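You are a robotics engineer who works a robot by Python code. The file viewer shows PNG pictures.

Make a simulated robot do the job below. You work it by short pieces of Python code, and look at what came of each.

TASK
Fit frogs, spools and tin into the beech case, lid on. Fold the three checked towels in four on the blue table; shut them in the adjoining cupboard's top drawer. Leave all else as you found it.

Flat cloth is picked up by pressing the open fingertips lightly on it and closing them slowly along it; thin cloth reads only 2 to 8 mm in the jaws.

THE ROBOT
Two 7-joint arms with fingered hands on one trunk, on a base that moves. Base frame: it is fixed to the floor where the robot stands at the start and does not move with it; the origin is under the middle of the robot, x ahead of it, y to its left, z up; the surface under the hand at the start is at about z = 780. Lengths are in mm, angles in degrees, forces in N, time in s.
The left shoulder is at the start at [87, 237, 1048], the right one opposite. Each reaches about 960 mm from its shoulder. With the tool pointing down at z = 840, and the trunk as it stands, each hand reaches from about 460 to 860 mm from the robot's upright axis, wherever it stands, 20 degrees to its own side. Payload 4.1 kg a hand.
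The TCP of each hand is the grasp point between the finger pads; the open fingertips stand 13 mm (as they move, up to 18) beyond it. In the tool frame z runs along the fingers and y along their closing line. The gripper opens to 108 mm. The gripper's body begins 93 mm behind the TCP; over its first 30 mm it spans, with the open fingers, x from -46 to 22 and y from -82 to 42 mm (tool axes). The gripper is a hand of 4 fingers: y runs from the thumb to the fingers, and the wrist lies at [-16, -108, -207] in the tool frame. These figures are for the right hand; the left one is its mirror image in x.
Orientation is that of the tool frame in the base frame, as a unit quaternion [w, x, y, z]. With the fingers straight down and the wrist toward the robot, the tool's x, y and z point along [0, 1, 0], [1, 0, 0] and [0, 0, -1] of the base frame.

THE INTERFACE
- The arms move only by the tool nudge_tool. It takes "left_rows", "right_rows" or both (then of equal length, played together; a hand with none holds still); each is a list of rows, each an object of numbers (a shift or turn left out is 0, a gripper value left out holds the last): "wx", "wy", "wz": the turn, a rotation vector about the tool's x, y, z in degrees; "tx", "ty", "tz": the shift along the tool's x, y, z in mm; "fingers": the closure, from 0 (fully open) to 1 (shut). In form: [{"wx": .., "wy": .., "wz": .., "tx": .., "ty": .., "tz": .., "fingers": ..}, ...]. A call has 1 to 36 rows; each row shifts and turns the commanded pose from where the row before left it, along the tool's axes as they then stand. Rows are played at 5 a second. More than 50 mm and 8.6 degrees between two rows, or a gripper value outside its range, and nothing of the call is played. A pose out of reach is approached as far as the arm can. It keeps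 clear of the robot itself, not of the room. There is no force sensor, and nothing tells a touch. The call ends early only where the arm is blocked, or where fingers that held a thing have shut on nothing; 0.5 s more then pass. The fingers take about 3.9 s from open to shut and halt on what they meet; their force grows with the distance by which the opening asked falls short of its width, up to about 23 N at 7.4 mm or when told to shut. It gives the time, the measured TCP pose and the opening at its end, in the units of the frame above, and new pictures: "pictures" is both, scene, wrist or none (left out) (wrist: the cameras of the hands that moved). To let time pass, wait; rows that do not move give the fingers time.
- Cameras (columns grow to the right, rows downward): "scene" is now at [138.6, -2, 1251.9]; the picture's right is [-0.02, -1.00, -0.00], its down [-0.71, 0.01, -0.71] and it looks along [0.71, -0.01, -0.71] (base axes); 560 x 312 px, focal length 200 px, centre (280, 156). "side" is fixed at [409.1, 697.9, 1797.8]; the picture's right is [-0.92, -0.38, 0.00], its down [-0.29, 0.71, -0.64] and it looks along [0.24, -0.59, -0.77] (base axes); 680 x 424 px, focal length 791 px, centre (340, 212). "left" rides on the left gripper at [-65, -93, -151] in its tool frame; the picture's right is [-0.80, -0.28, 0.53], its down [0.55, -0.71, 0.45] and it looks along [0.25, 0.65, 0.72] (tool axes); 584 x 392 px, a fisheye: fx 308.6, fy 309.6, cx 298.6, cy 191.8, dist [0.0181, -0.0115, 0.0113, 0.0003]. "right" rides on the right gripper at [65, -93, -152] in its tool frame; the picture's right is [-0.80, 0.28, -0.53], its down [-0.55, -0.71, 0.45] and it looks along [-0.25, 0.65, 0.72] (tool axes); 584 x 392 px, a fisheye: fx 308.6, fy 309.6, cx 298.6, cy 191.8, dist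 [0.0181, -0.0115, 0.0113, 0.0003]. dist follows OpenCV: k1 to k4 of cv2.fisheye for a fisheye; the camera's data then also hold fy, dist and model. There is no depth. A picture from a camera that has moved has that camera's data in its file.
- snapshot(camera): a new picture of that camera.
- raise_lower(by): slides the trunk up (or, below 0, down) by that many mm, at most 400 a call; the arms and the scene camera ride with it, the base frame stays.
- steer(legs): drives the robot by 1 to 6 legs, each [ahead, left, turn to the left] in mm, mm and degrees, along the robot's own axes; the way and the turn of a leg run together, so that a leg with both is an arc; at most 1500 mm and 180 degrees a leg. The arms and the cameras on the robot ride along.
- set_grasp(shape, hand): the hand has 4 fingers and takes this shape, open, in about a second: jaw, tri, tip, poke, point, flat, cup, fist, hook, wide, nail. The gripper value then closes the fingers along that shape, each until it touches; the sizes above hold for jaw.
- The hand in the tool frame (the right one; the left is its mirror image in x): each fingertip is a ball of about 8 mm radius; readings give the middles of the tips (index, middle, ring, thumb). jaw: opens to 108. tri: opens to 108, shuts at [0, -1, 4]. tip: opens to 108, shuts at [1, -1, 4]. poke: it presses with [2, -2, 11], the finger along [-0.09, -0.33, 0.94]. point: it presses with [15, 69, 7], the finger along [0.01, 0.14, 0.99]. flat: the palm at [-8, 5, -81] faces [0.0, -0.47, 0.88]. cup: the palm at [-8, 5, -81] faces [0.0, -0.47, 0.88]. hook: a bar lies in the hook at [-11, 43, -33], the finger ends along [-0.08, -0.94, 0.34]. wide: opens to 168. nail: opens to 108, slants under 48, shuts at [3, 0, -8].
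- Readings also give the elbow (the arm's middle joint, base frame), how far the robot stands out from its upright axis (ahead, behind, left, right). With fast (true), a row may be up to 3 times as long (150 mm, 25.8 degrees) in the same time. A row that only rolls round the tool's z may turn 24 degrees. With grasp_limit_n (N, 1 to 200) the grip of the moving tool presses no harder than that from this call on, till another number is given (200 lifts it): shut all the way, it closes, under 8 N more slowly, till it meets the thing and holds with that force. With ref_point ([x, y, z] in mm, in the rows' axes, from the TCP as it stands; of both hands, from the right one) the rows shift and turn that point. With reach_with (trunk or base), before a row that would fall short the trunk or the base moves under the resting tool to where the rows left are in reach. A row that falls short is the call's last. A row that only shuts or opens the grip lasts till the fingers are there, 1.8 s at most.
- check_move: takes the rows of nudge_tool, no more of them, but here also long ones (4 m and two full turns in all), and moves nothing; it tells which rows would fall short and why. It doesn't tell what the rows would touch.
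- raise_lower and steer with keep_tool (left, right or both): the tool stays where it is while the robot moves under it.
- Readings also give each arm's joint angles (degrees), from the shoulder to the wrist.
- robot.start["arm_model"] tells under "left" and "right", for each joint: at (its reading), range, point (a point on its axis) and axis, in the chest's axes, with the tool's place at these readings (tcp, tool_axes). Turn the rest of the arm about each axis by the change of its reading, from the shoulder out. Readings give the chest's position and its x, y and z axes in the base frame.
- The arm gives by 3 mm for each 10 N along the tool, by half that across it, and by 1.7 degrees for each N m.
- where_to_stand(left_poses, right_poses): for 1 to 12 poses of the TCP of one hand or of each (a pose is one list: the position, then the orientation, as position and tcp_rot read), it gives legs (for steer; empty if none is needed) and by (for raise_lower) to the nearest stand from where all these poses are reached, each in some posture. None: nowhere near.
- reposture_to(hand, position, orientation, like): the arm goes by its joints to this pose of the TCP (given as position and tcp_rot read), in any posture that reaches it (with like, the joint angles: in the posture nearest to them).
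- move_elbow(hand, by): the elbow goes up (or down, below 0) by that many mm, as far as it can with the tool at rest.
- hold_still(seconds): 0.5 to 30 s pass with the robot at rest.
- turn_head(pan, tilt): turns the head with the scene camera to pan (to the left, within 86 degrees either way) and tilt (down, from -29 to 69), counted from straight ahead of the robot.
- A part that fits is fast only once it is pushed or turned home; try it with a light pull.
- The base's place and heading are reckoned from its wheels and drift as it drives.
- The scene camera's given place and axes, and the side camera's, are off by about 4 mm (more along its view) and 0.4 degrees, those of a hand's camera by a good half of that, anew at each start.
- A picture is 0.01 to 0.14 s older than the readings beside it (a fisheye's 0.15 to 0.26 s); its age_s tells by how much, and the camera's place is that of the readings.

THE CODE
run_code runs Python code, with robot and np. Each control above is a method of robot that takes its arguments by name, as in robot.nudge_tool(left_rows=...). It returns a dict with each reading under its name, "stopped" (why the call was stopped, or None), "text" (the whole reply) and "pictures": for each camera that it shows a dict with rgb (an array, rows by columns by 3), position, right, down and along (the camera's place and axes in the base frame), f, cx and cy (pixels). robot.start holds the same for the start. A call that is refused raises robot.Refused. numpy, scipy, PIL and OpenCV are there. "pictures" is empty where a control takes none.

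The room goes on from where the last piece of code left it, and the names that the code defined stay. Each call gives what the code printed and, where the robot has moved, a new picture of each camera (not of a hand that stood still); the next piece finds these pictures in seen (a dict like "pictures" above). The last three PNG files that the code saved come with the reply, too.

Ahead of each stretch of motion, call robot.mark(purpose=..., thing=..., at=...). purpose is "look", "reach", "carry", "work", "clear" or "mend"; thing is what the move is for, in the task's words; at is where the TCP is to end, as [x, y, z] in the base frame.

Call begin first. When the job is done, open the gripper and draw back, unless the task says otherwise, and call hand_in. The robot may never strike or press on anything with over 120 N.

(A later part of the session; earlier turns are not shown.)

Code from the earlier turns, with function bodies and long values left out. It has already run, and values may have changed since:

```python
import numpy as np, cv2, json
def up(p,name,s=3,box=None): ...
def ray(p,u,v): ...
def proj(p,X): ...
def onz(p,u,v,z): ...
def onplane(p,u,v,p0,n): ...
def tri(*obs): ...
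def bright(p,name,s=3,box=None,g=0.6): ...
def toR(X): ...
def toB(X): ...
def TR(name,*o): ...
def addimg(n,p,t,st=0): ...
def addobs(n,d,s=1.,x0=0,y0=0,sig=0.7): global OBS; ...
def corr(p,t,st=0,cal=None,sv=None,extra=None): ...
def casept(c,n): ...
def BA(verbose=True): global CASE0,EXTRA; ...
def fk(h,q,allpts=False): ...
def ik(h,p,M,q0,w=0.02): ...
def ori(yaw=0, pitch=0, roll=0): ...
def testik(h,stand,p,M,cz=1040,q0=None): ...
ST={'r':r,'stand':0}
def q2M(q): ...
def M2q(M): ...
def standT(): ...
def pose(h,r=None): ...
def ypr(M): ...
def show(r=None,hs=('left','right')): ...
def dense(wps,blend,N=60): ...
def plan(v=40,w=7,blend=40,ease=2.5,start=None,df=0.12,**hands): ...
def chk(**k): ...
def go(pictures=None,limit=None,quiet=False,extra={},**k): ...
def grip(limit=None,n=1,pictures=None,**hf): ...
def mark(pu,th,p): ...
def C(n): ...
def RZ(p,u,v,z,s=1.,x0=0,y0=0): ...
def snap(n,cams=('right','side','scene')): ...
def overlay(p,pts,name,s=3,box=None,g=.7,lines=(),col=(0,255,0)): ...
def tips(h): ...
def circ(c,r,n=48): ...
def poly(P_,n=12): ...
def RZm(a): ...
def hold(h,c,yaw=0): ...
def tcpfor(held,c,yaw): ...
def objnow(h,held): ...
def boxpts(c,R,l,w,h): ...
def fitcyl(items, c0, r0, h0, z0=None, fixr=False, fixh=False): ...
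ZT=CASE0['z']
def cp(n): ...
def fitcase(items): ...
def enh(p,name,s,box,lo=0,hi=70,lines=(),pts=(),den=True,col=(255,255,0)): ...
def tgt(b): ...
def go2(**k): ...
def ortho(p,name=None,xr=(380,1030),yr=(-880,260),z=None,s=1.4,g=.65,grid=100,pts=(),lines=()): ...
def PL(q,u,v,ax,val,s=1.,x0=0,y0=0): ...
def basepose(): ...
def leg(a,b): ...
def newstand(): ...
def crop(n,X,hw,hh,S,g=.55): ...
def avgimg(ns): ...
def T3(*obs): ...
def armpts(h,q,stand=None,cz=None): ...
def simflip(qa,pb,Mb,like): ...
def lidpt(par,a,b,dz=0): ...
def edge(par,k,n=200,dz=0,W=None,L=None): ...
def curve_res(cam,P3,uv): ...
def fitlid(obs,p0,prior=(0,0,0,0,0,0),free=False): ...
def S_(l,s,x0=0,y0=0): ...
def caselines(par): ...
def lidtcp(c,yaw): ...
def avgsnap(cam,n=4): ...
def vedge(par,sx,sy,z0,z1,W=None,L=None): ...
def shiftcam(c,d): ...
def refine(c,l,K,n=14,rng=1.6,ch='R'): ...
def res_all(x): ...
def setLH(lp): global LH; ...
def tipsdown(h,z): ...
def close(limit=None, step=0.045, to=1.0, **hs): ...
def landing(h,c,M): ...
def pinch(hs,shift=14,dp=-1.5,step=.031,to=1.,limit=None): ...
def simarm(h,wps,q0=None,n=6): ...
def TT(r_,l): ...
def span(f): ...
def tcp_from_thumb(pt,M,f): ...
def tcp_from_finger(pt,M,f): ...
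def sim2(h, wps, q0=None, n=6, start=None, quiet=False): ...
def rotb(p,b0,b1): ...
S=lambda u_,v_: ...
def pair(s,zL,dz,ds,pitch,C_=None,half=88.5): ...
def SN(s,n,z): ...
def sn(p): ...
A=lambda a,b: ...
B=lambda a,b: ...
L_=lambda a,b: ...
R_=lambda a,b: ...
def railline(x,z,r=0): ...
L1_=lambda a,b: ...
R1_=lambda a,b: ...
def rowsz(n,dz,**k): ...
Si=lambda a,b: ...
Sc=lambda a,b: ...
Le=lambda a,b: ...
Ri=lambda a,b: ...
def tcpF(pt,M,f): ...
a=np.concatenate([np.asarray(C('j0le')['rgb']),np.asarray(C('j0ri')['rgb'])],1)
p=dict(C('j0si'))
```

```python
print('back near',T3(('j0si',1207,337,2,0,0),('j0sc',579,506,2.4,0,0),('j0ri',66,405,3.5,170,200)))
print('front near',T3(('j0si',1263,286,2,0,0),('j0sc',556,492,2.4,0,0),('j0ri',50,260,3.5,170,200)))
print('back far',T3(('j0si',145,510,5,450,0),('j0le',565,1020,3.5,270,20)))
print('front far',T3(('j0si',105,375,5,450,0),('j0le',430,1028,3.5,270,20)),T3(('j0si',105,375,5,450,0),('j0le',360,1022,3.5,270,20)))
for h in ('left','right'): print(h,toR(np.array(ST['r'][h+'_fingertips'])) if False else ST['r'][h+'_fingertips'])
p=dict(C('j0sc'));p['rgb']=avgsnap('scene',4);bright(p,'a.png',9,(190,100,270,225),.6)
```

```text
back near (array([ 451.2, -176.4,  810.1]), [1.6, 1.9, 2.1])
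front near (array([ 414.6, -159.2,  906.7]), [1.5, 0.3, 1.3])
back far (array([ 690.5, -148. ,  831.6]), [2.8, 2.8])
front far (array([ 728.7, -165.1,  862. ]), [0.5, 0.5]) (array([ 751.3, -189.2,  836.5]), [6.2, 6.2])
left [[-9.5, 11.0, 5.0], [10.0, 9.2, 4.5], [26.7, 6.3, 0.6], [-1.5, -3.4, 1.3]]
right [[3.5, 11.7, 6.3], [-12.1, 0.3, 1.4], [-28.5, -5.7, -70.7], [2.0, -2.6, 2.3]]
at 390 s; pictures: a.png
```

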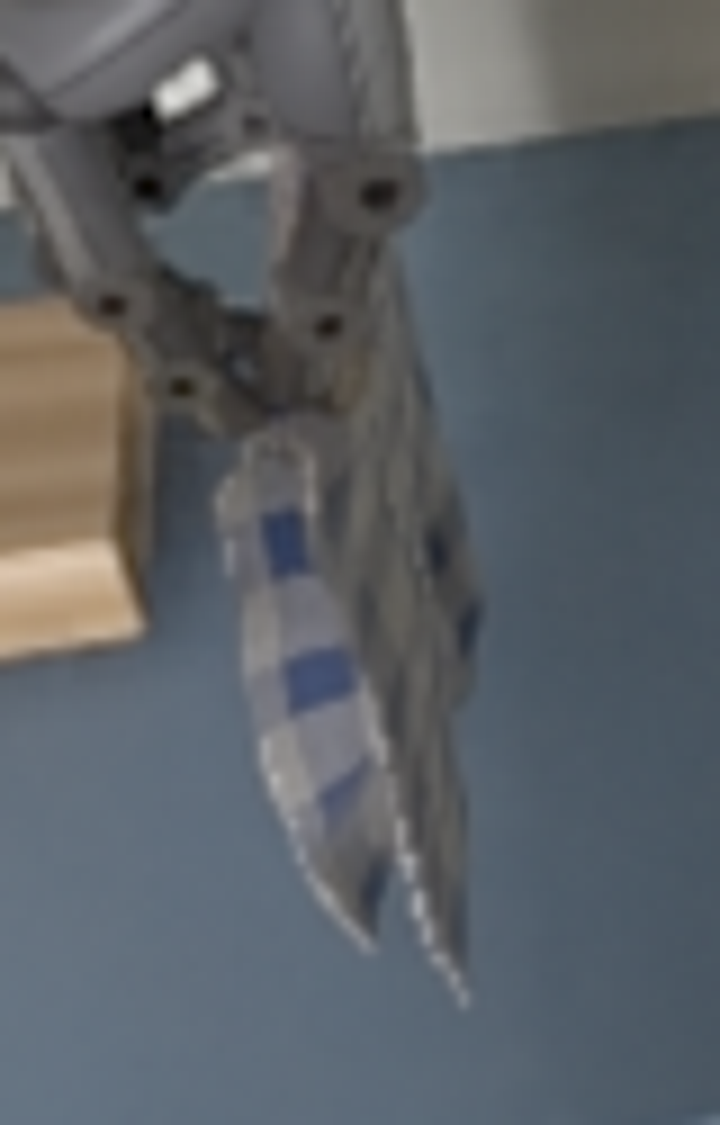

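```python
Npath=[(400,-400,1110),(377,-478,1100),(377,-462,1062),(377,-400,1012),(377,-290,932),(377,-185,828),(377,-157,808)]
yw=[6,8,8,8,8,8,8]; pt=[0,0,0,4,10,15,15]
WL=[];WR=[]
for p,y,t in zip(Npath,yw,pt):
    p=np.array(p,float); d=265*np.array([np.cos(np.radians(y)),np.sin(np.radians(y)),0])
    WR.append((p,ori(90+y,-t,0))); WL.append((p+d,ori(-90+y,t,0)))
ql=simarm('left',WL); qr=simarm('right',WR)
rows,path=plan(left=WL,right=WR,v=[35,25,22,22,22,22,15],blend=30)
print(len(rows['left_rows'])); print(robot.check_move(**{a:b[:36] for a,b in rows.items()})['text'][:600])
```

```text
left [ 664. -372. 1110.] q [104.  24. -72.  63. 115. -63. -20.] e 0.0 el [ 450.   -1. 1276.] wr [ 668. -263. 1317.]
left [ 639. -441. 1100.] q [106.  16. -74.  60. 113. -60. -14.] e 0.0 el [ 440.  -55. 1276.] wr [ 640. -332. 1307.]
left [ 639. -425. 1062.] q [103.  19. -77.  66. 111. -55. -12.] e 0.0 el [ 449.  -30. 1260.] wr [ 640. -316. 1269.]
left [ 639. -363. 1012.] q [ 96.  30. -80.  82. 107. -46. -10.] e 0.0 el [ 461.   54. 1235.] wr [ 638. -240. 1211.]
left [ 639. -253.  932.] q [ 84.  44. -81.  96. 105. -35. -17.] e 0.0 el [ 445.  169. 1180.] wr [ 636. -110. 1117.]
left [ 639. -148.  828.] q [ 67.  52. -74.  96. 112. -33. -40.] e 0.0 el [ 404.  246. 1100.] wr [ 634.   11. 1000.]
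left [ 639. -120.  808.] q [ 63.  53. -72.  94. 114. -35. -46.] e 0.0 el [ 392.  259. 1087.] wr [634.  39. 980.]
right [ 400. -400. 1110.] q [ 85.  84. -54. 129. 137. -68. -35.] e 0.0 el [ 202. -759. 1271.] wr [ 427. -506. 1317.]
right [ 377. -478. 1100.] q [ 79.  95. -53. 127. 143. -74. -49.] e 0.0 el [ 133. -782. 1274.] wr [ 408. -583. 1307.]
right [ 377. -462. 1062.] q [ 77.  93. -55. 131. 139. -68. -49.] e 0.0 el [ 143. -782. 1263.] wr [ 408. -567. 1269.]
right [ 377. -400. 1012.] q [ 77.  84. -60. 139. 123. -61. -33.] e 0.0 el [ 203. -766. 1242.] wr [ 406. -490. 1226.]
right [ 377. -290.  932.] q [  40.   28.  -25.  141.   85. -112.   -7.] e 0.0 el [ 301. -582.  914.] wr [ 403. -358. 1155.]
right [ 377. -185.  828.] q [  39.   17.  -49.  130.   59. -106.   -9.] e 0.0 el [ 295. -504.  874.] wr [ 400. -233. 1056.]
right [ 377. -157.  808.] q [  39.   14.  -53.  126.   55. -103.  -10.] e 0.0 el [ 294. -484.  868.] wr [ 400. -205. 1036.]
33
every row is in reach
left fingertips at the last pose, as now bent (base frame): [[544.0, -344.0, 806.0], [566.0, -348.0, 807.0], [583.0, -345.0, 810.0], [556.0, -332.0, 807.0]]
right fingertips at the last pose, as now bent (base frame): [[297.0, -268.0, 799.0], [311.0, -281.0, 805.0], [329.0, -272.0, 878.0], [296.0, -282.0, 806.0]]
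at 390 s; pictures: scene, side
```

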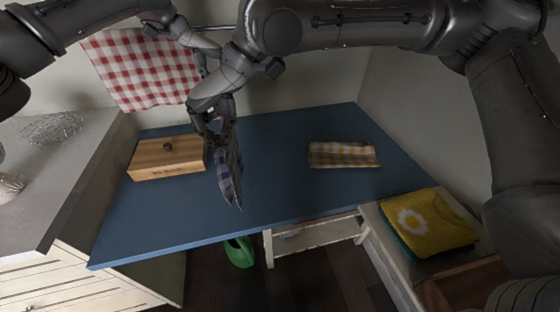

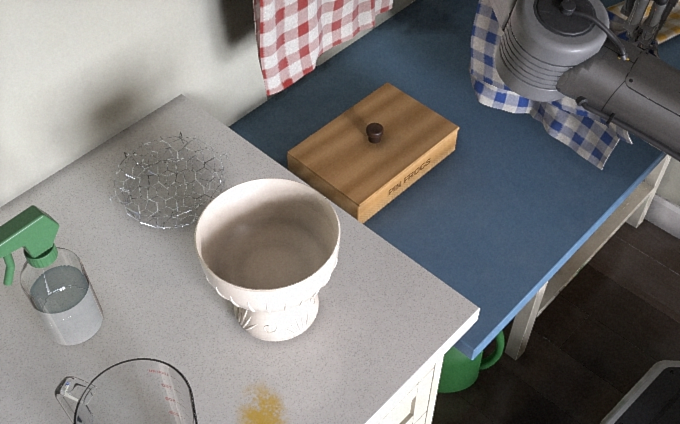

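```python
def pair(p,y,t,sp=265):
    p=np.array(p,float); d=sp*np.array([np.cos(np.radians(y)),np.sin(np.radians(y)),0])
    return (p+d,ori(-90+y,t,0)),(p,ori(90+y,-t,0))
mark('carry','blue checked towel',(377,-157,808))
W=[pair((400,-380,1108),6,0),pair((377,-466,1092),8,0)]
go2(left=[w[0] for w in W],right=[w[1] for w in W],v=[32,20],blend=30)
snap('j1',cams=('scene','side','left','right'))
bright(C('j1sc'),'a.png',2.4,None,.7)
a=np.concatenate([np.asarray(C('j1le')['rgb']),np.asarray(C('j1ri')['rgb'])],1)
bright({'rgb':a},'c.png',1.4,None,.6)
```

```text
left [ 638.4 -428.9 1091.4] ypr [-82.2  -0.3  -0. ] w 0.6 q [106.6  19.3 -76.4  65.1 113.6 -57.4 -12.2] elb [ 442.6  -33.9 1280. ]
right [ 375.9 -465.7 1091.7] ypr [98.1 -0.1 -0.4] w 0.0 q [ 79.5  94.5 -52.5 129.9 142.1 -71.3 -47. ] elb [ 136.  -781.6 1272. ]
t 394.3 stopped None chest [ -20.7 -186.  1146.3]
at 395 s; pictures: scene, right, left, side, a.png, c.png
```

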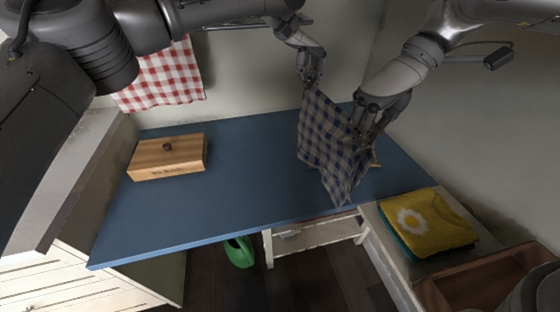

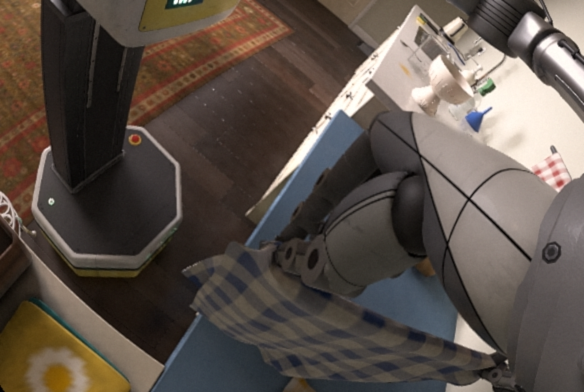

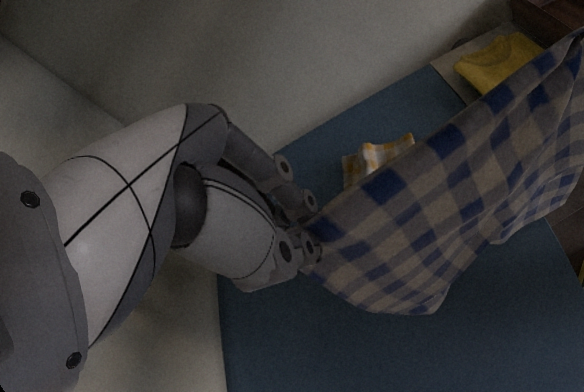

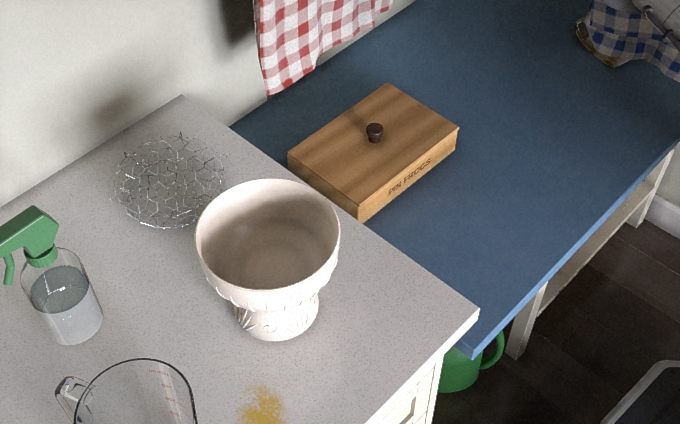

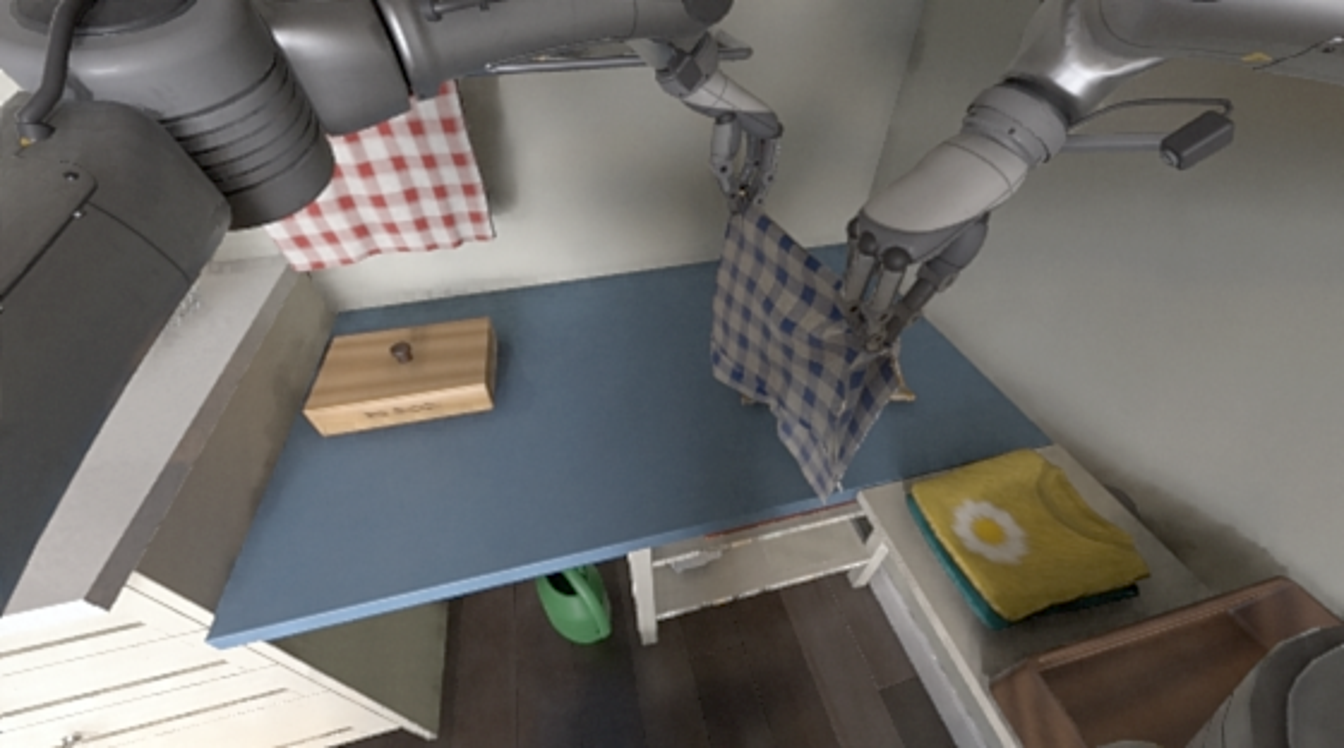

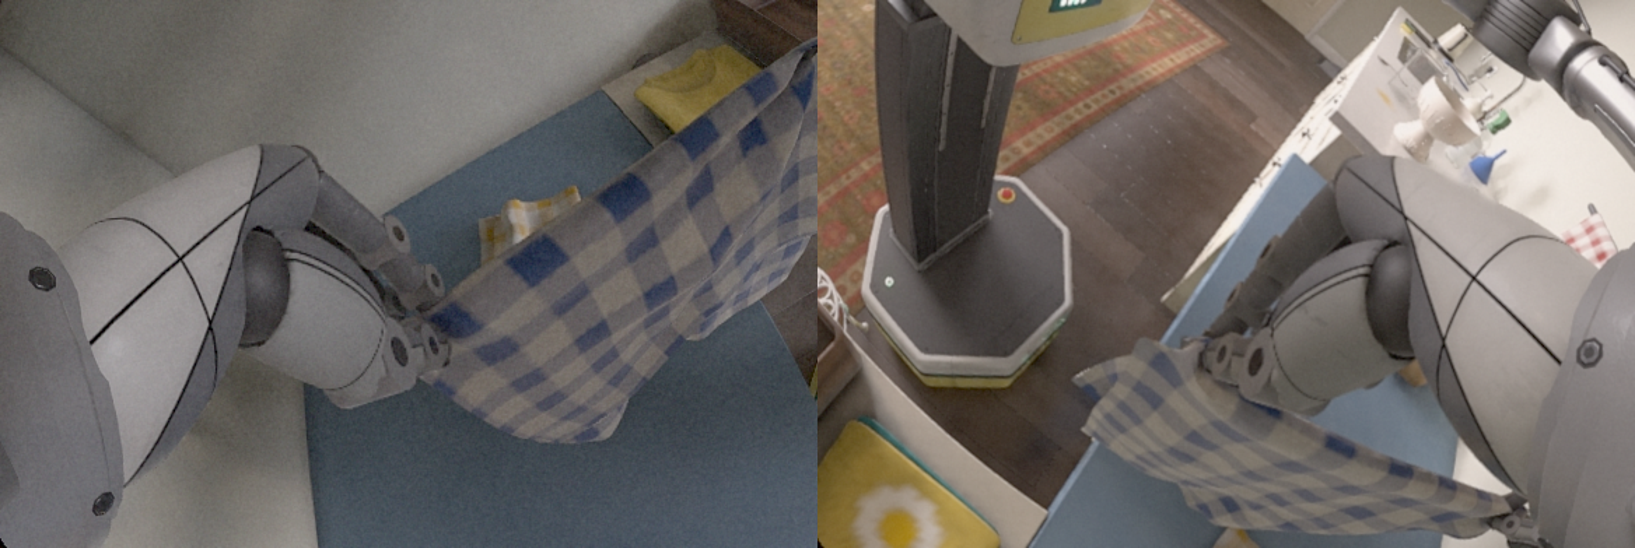

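```python
W=[pair((377,-450,1058),8,0),pair((377,-395,1012),8,4),pair((377,-288,932),8,10),pair((377,-185,828),8,14),pair((377,-157,808),8,14)]
go2(left=[w[0] for w in W],right=[w[1] for w in W],v=[20,22,22,20,14],blend=25)
snap('j2',cams=('scene','side','left','right'))
p=dict(C('j2sc'));p['rgb']=avgsnap('scene',4);bright(p,'a.png',5,(150,80,400,260),.7)
bright(C('j2si'),'b.png',4,(400,0,680,260),.7)
a=np.concatenate([np.asarray(C('j2le')['rgb']),np.asarray(C('j2ri')['rgb'])],1)
bright({'rgb':a},'c.png',1.4,None,.6)
```

```text
left [ 640.  -121.9  806.7] ypr [-81.8  14.2   0.2] w 0.6 q [ 65.1  53.9 -74.9  95.6 113.4 -32.7 -44.1] elb [ 393.5  258.4 1097. ]
right [ 378.  -156.9  807.8] ypr [ 97.8 -14.    0.2] w 0.0 q [ 72.1  32.8 -85.3 128.4  66.1 -61.6  10.1] elb [ 401.1 -550.7 1076. ]
t 402.0 stopped None chest [ -20.1 -182.9 1147.9]
at 402 s; pictures: scene, right, left, side, a.png, b.png, c.png
```

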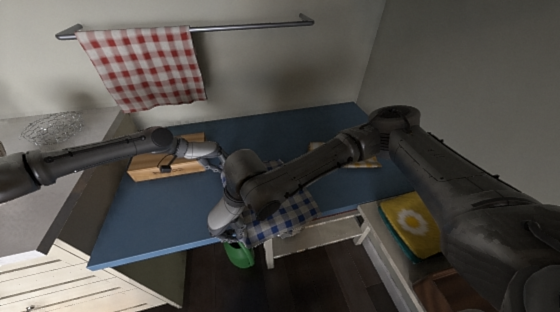

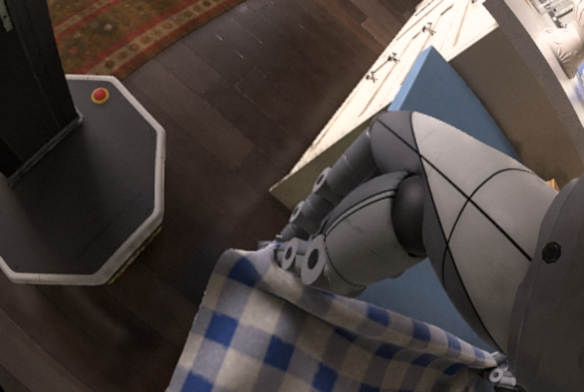

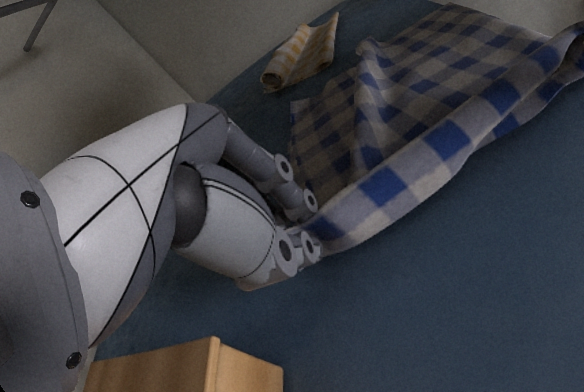

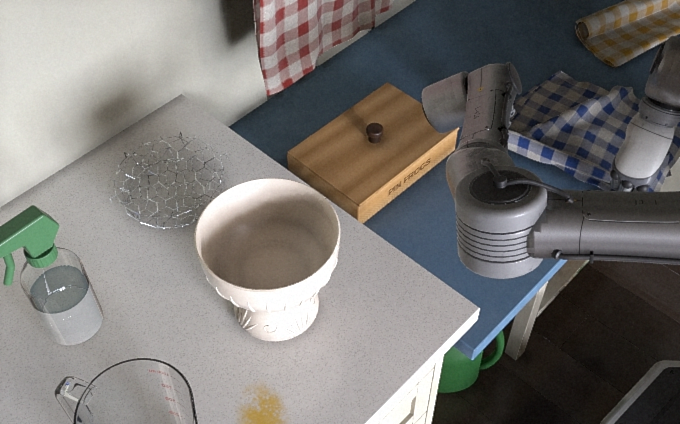

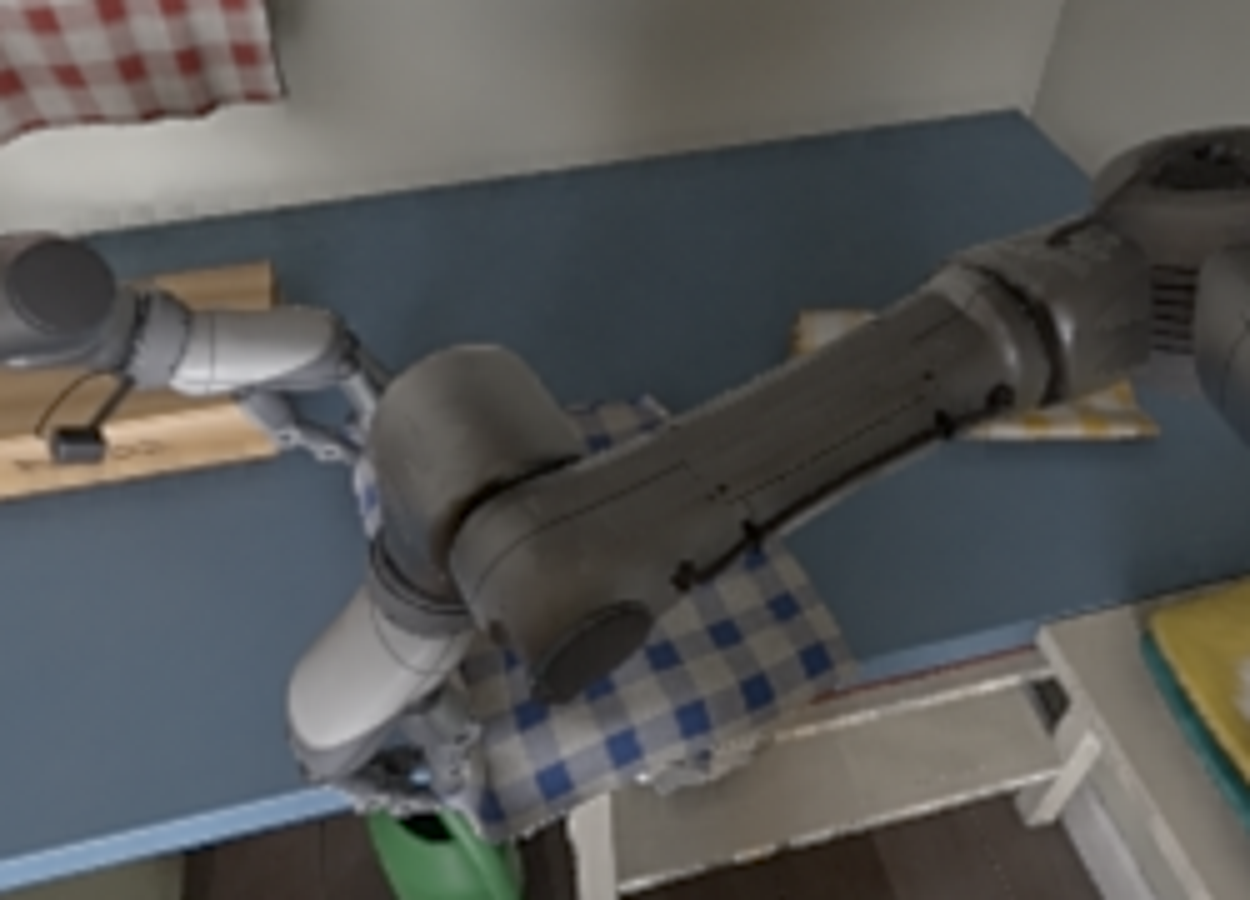

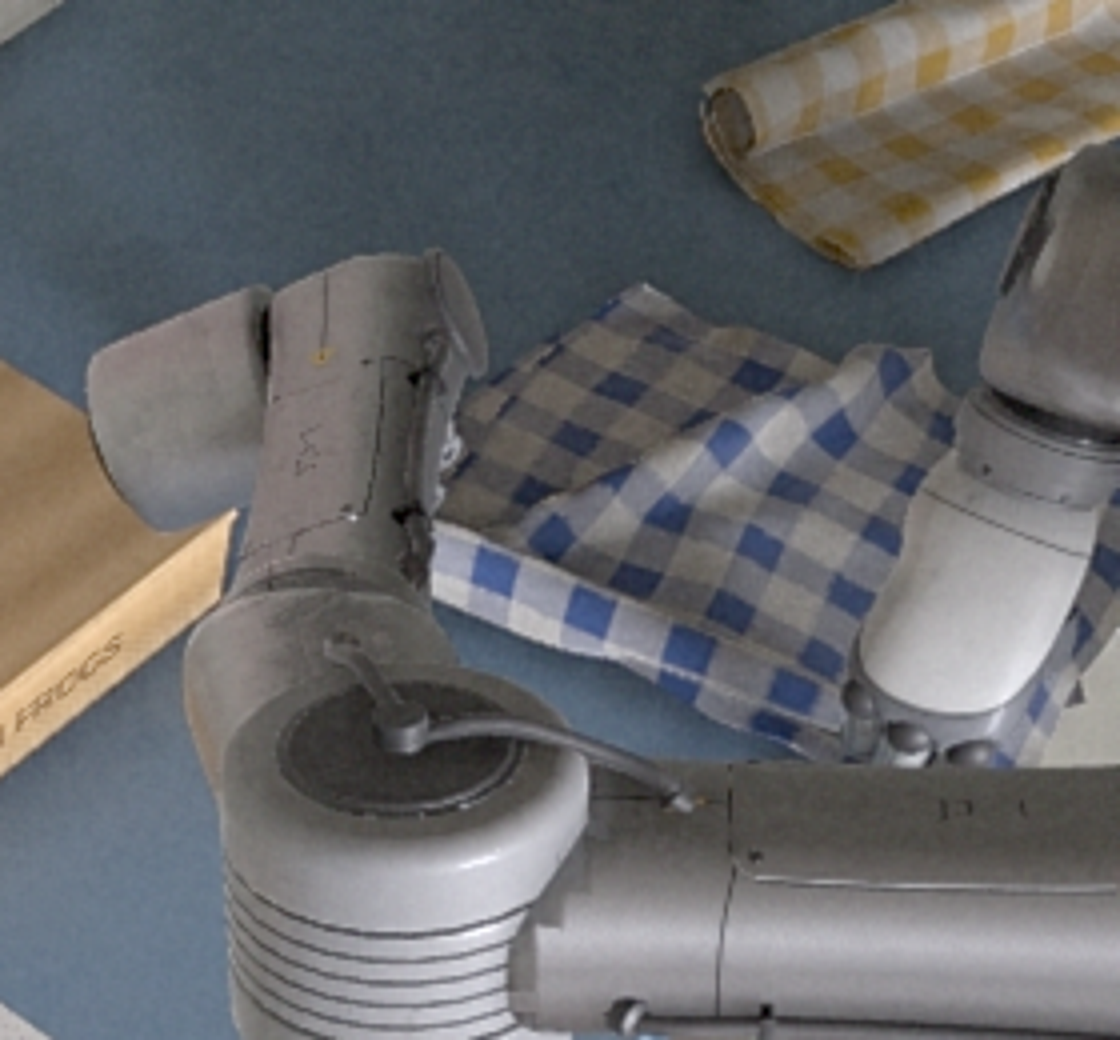

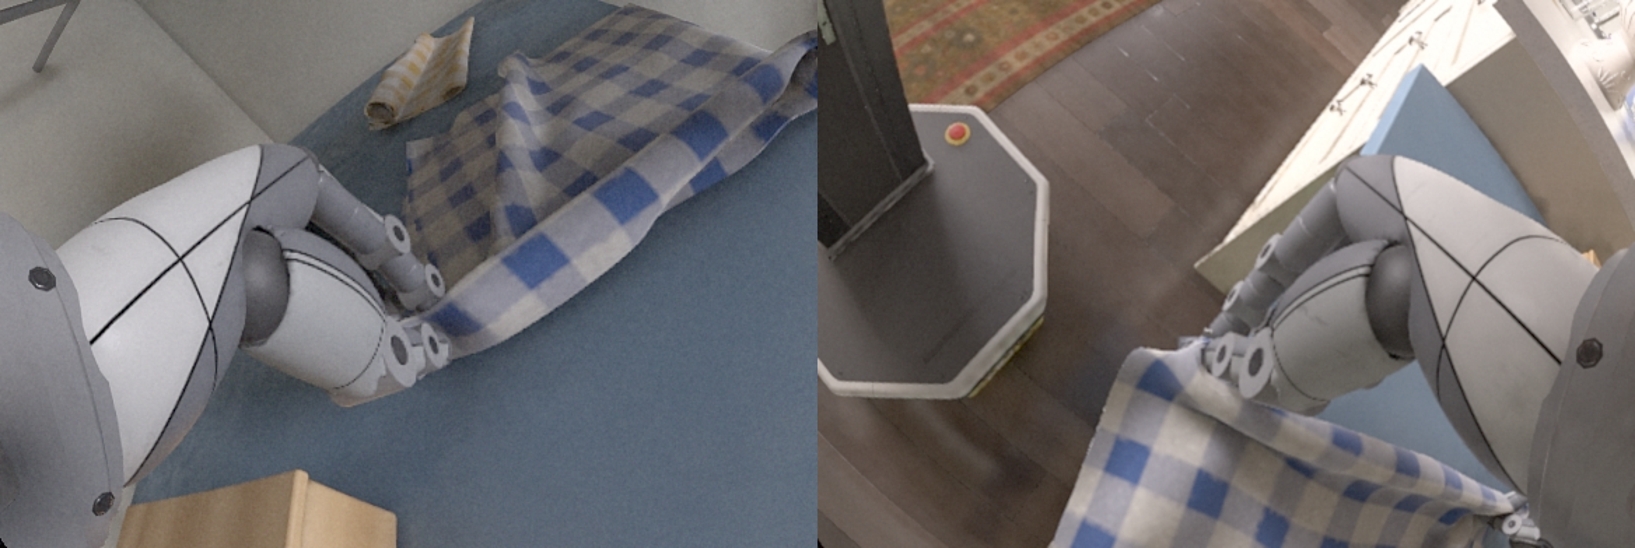

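```python
print('far top',T3(('j2si',645,285,4,400,0),('j2le',407,141,1.4,0,0)),RZ(C('j2si'),645,285,ZT+4,4,400,0),RZ(C('j2sc'),650,397,ZT+4,5,150,80))
print('near top',RZ(C('j2sc'),857,672,ZT,5,150,80),RZ(C('j2sc'),500,838,ZT+5,5,150,80))
print('ridge',T3(('j2si',925,350,4,400,0),('j2le',517,52,1.4,0,0)))
p=dict(C('j2si'));p['rgb']=avgsnap('side',3)
ortho(p,'a.png',(300,760),(-560,0),ZT+4,2,.7,50)
p=dict(C('j2le'));p['rgb']=avgsnap('left',4)
ortho(p,'b.png',(300,760),(-560,0),ZT+4,2,.55,50)
```

```text
far top (array([ 641.7, -340.3,  813.1]), [0.7, 0.7]) [ 654.3 -370.8  786.6] [ 659.7 -347.9  786.6]
near top [ 394.7 -416.3  782.6] [ 345.7 -183.6  787.6]
ridge (array([ 522.4, -395.7,  807.9]), [0.5, 0.5])
at 402 s; pictures: a.png, b.png
```

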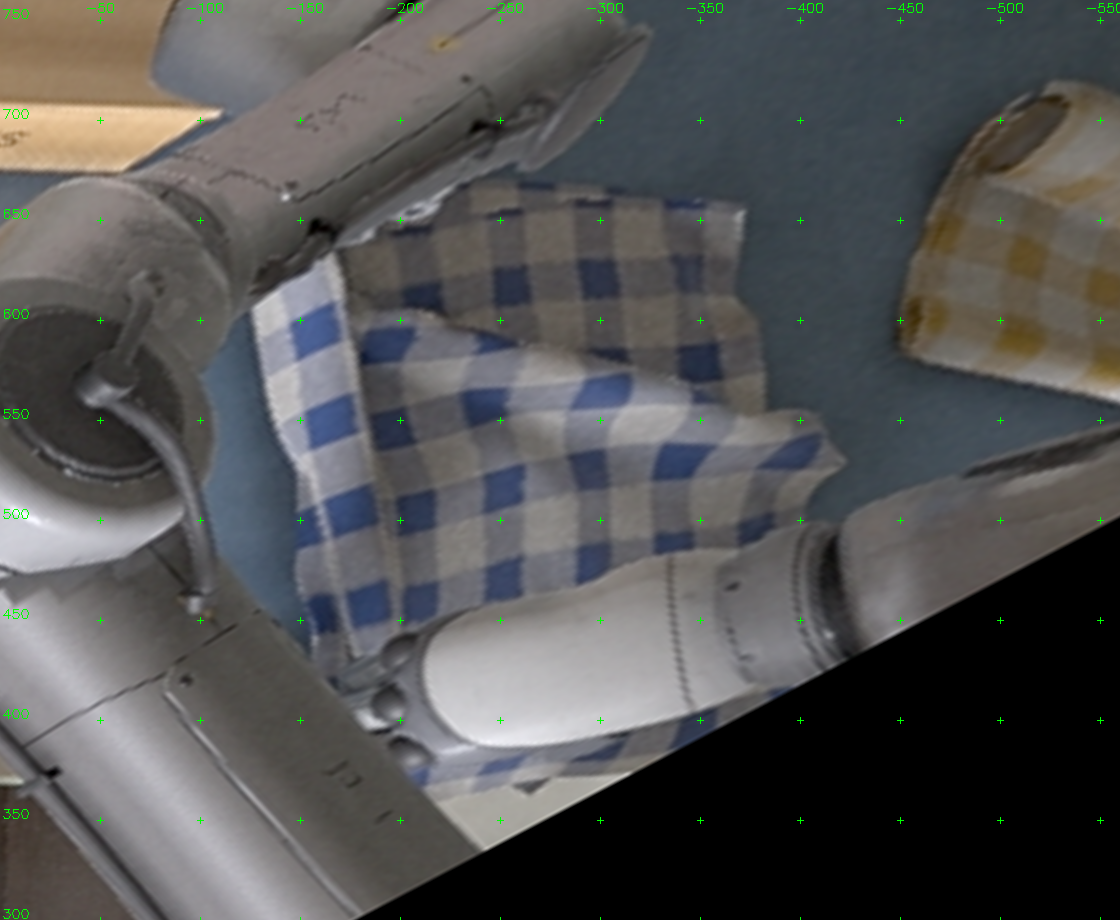

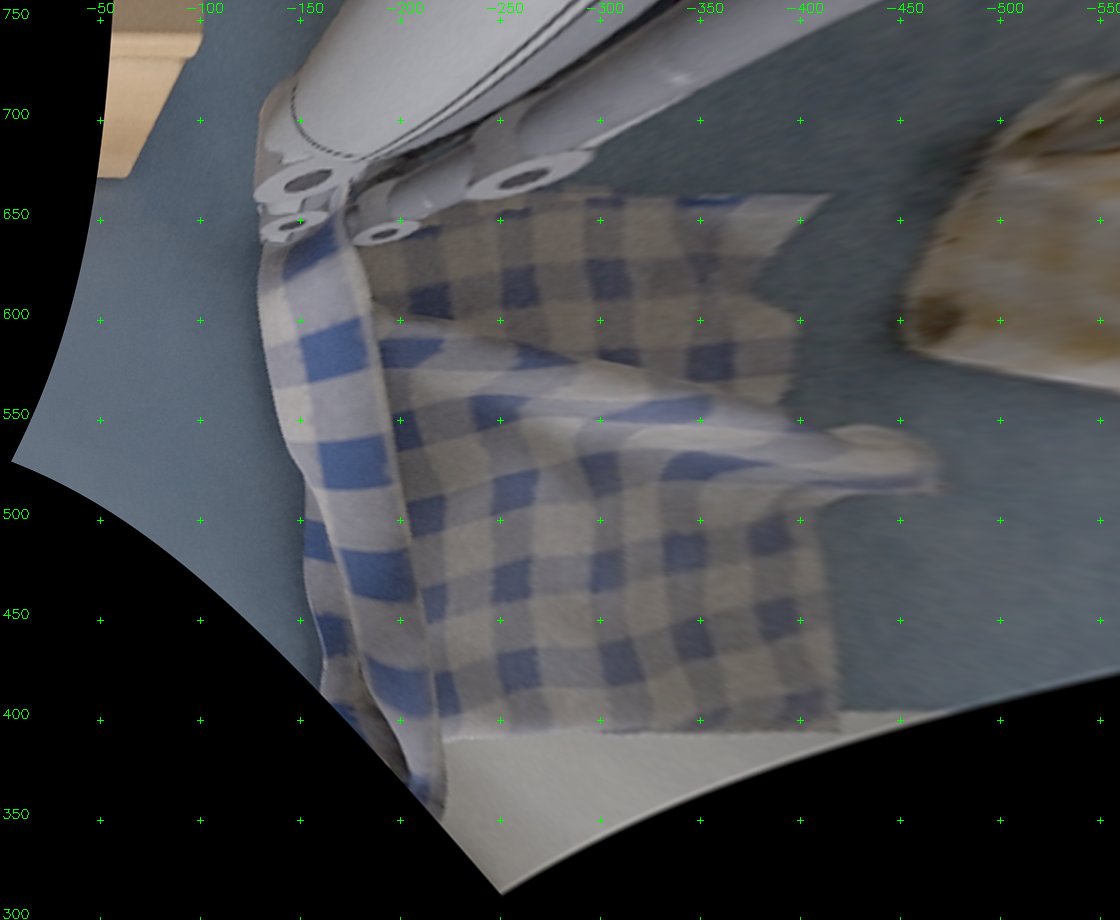

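```python
mark('clear','blue checked towel',(640,-110,860))
pl,Ml=pose('left');pr,Mr=pose('right')
grip(left=.8,right=.8)
mark('reach','blue checked towel',(630,-330,900))
go2(left=[(pl+[0,6,50],Ml,.76),((636,-220,905),ori(-90,6,0),.65),((630,-325,890),ori(-90,2,0),.55)],
    right=[(pr+[0,6,50],Mr,.76),((405,-290,905),ori(92,-4,0),.65),((435,-425,890),ori(90,2,0),.55)],v=[20,40,35])
def look(n,box=(300,760,-560,0),z=None,cams=('scene','side','left','right')):
    snap(n,cams=cams)
    for c in cams:
        C(n+c[:2])['rgb']=avgsnap(c,3)
look('j3')
bright(C('j3si'),'a.png',4,(400,0,680,260),.7)
bright(C('j3le'),'b.png',2.4,None,.55)
bright(C('j3ri'),'c.png',2.4,None,.55)
```

```text
left w 21.4 [[-7.3, 18.6, 4.3], [8.8, 19.8, 3.1], [27.5, 18.0, 0.3], [0.8, -19.9, 3.0]] [ 640.  -121.5  806.7] None
right w 21.4 [[9.5, 18.8, 3.3], [-8.8, 18.6, 4.1], [-27.6, -7.2, -59.3], [-0.9, -19.8, 3.0]] [ 378.  -156.9  807.8] None
left [ 630.1 -324.5  890.4] ypr [-90.1   2.    0. ] w 47.4 q [ 87.1  30.7 -82.9  84.7 106.4 -42.6 -22.8] elb [ 465.   78. 1169.]
right [ 435.  -425.5  890.3] ypr [90.2  1.9 -0.1] w 46.7 q [ 62.1  79.9 -66.7 130.3 111.  -48.7 -40.8] elb [ 208.4 -772.7 1176. ]
t 407.0 stopped None chest [ -20.3 -185.2 1147. ]
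at 407 s; pictures: scene, right, left, side, a.png, b.png, c.png
```

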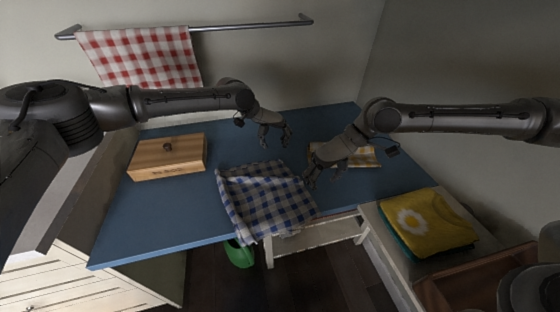

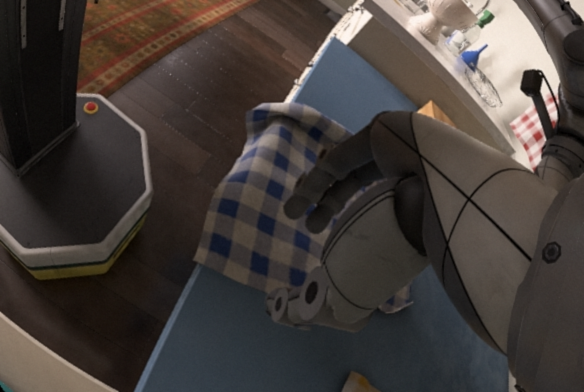

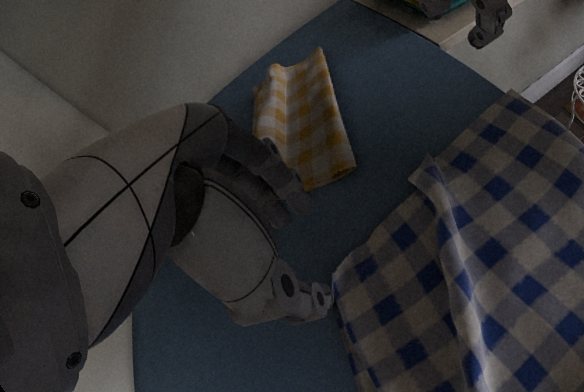

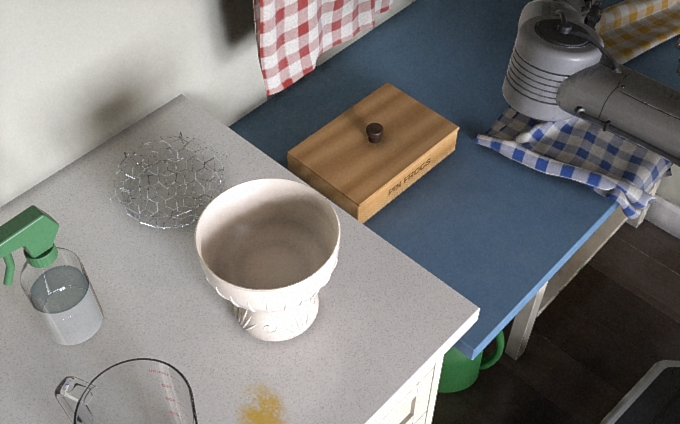

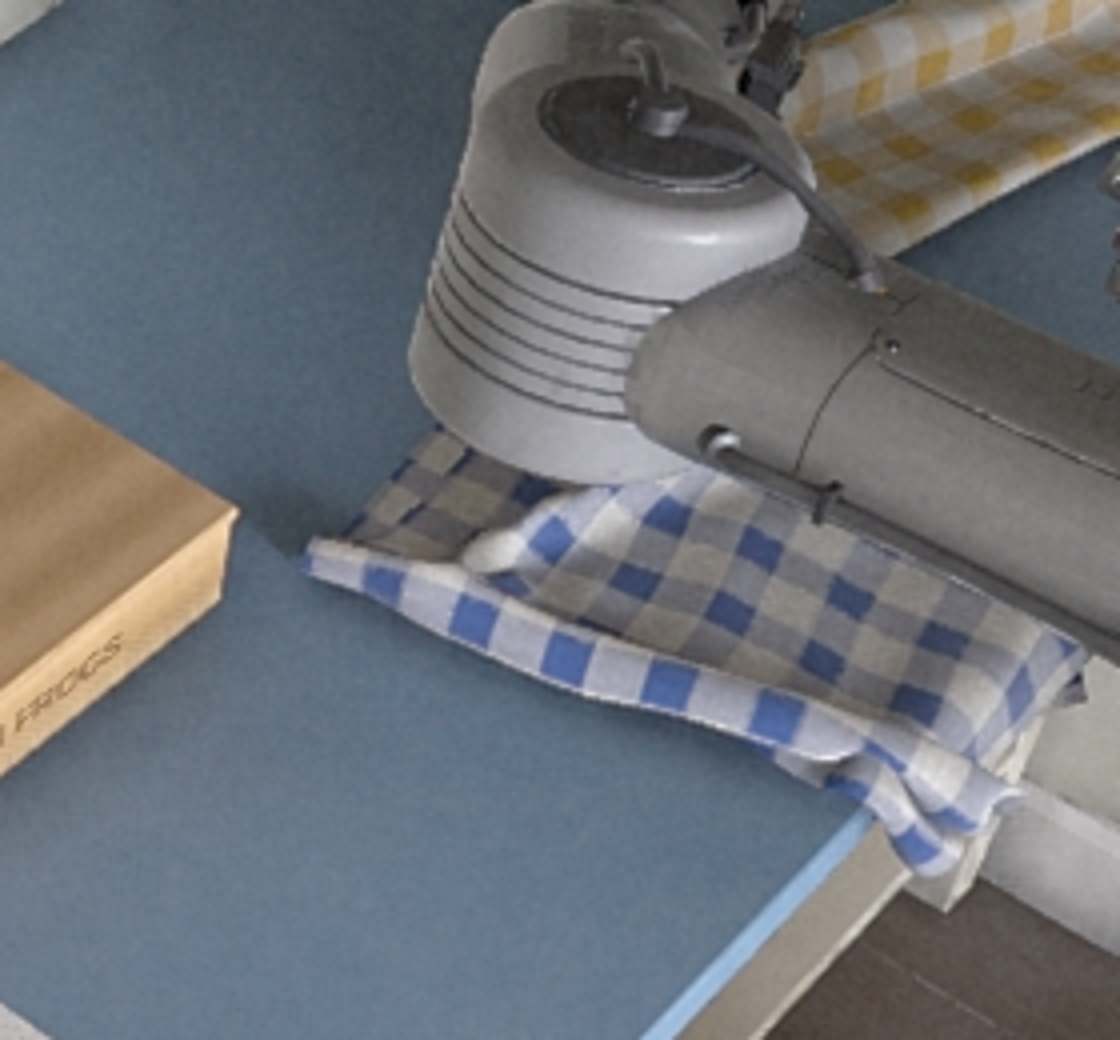

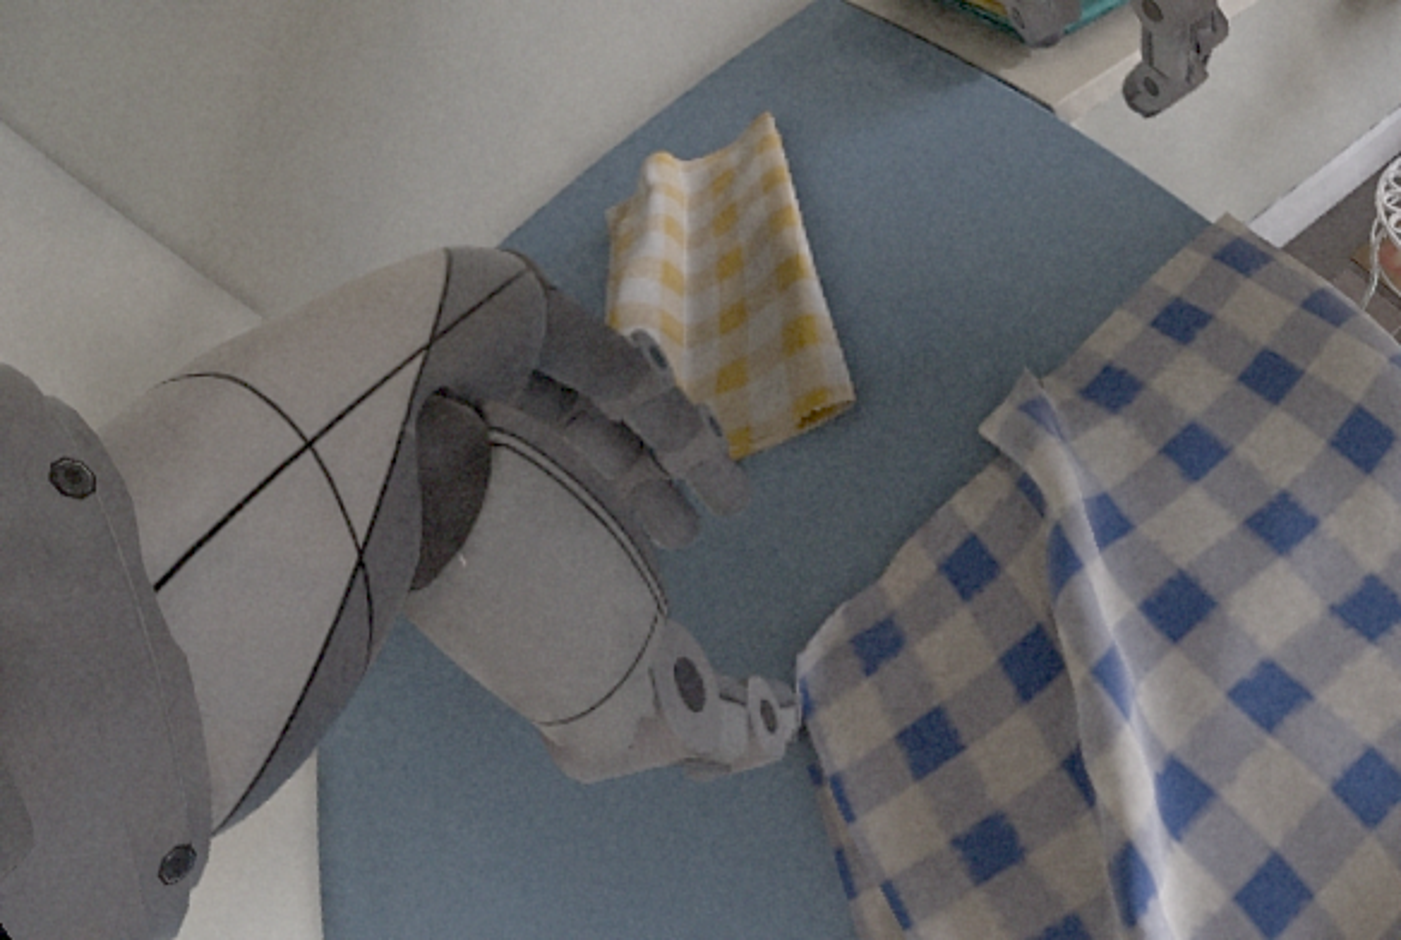

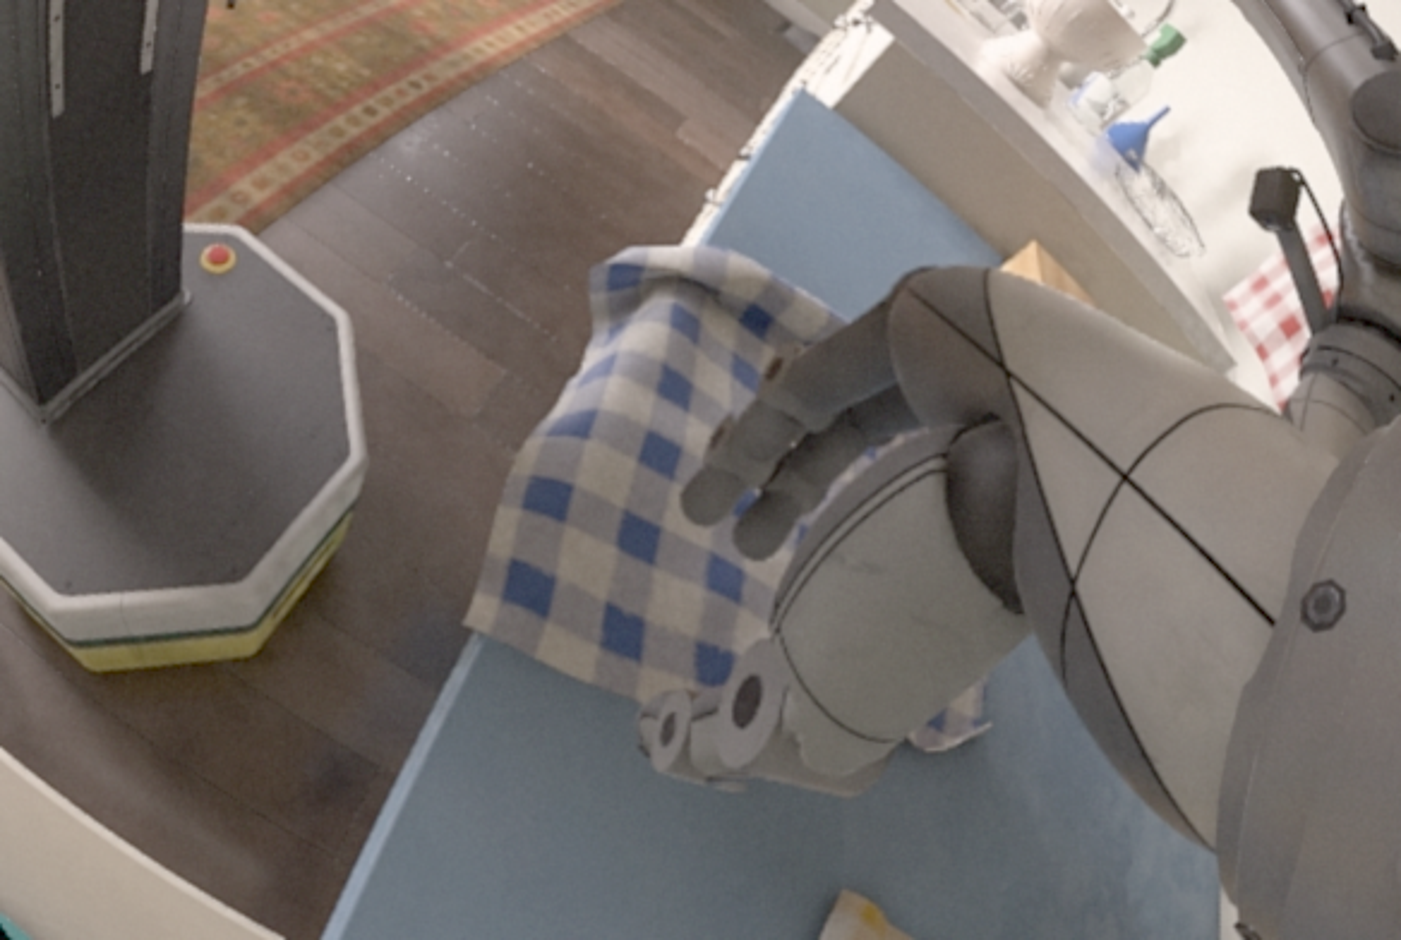

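```python
print('far top',T3(('j3le',801,657,2.4,0,0),('j3ri',991,726,2.4,0,0),('j2si',645,285,4,400,0)))
print('near top',T3(('j3le',1226,215,2.4,0,0),('j3ri',466,624,2.4,0,0),('j2sc',857,672,5,150,80)))
bright(C('j3le'),'a.png',8,(290,200,430,340),.5)
bright(C('j3ri'),'b.png',12,(360,260,440,330),.6)
bright(C('j3sc'),'c.png',9,(200,140,340,260),.65)
```

```text
far top (array([ 644.2, -346.1,  808.2]), [0.6, 0.1, 0.7])
near top (array([ 393.6, -417.8,  784.9]), [1.7, 0.9, 2.2])
at 407 s; pictures: a.png, b.png, c.png
```

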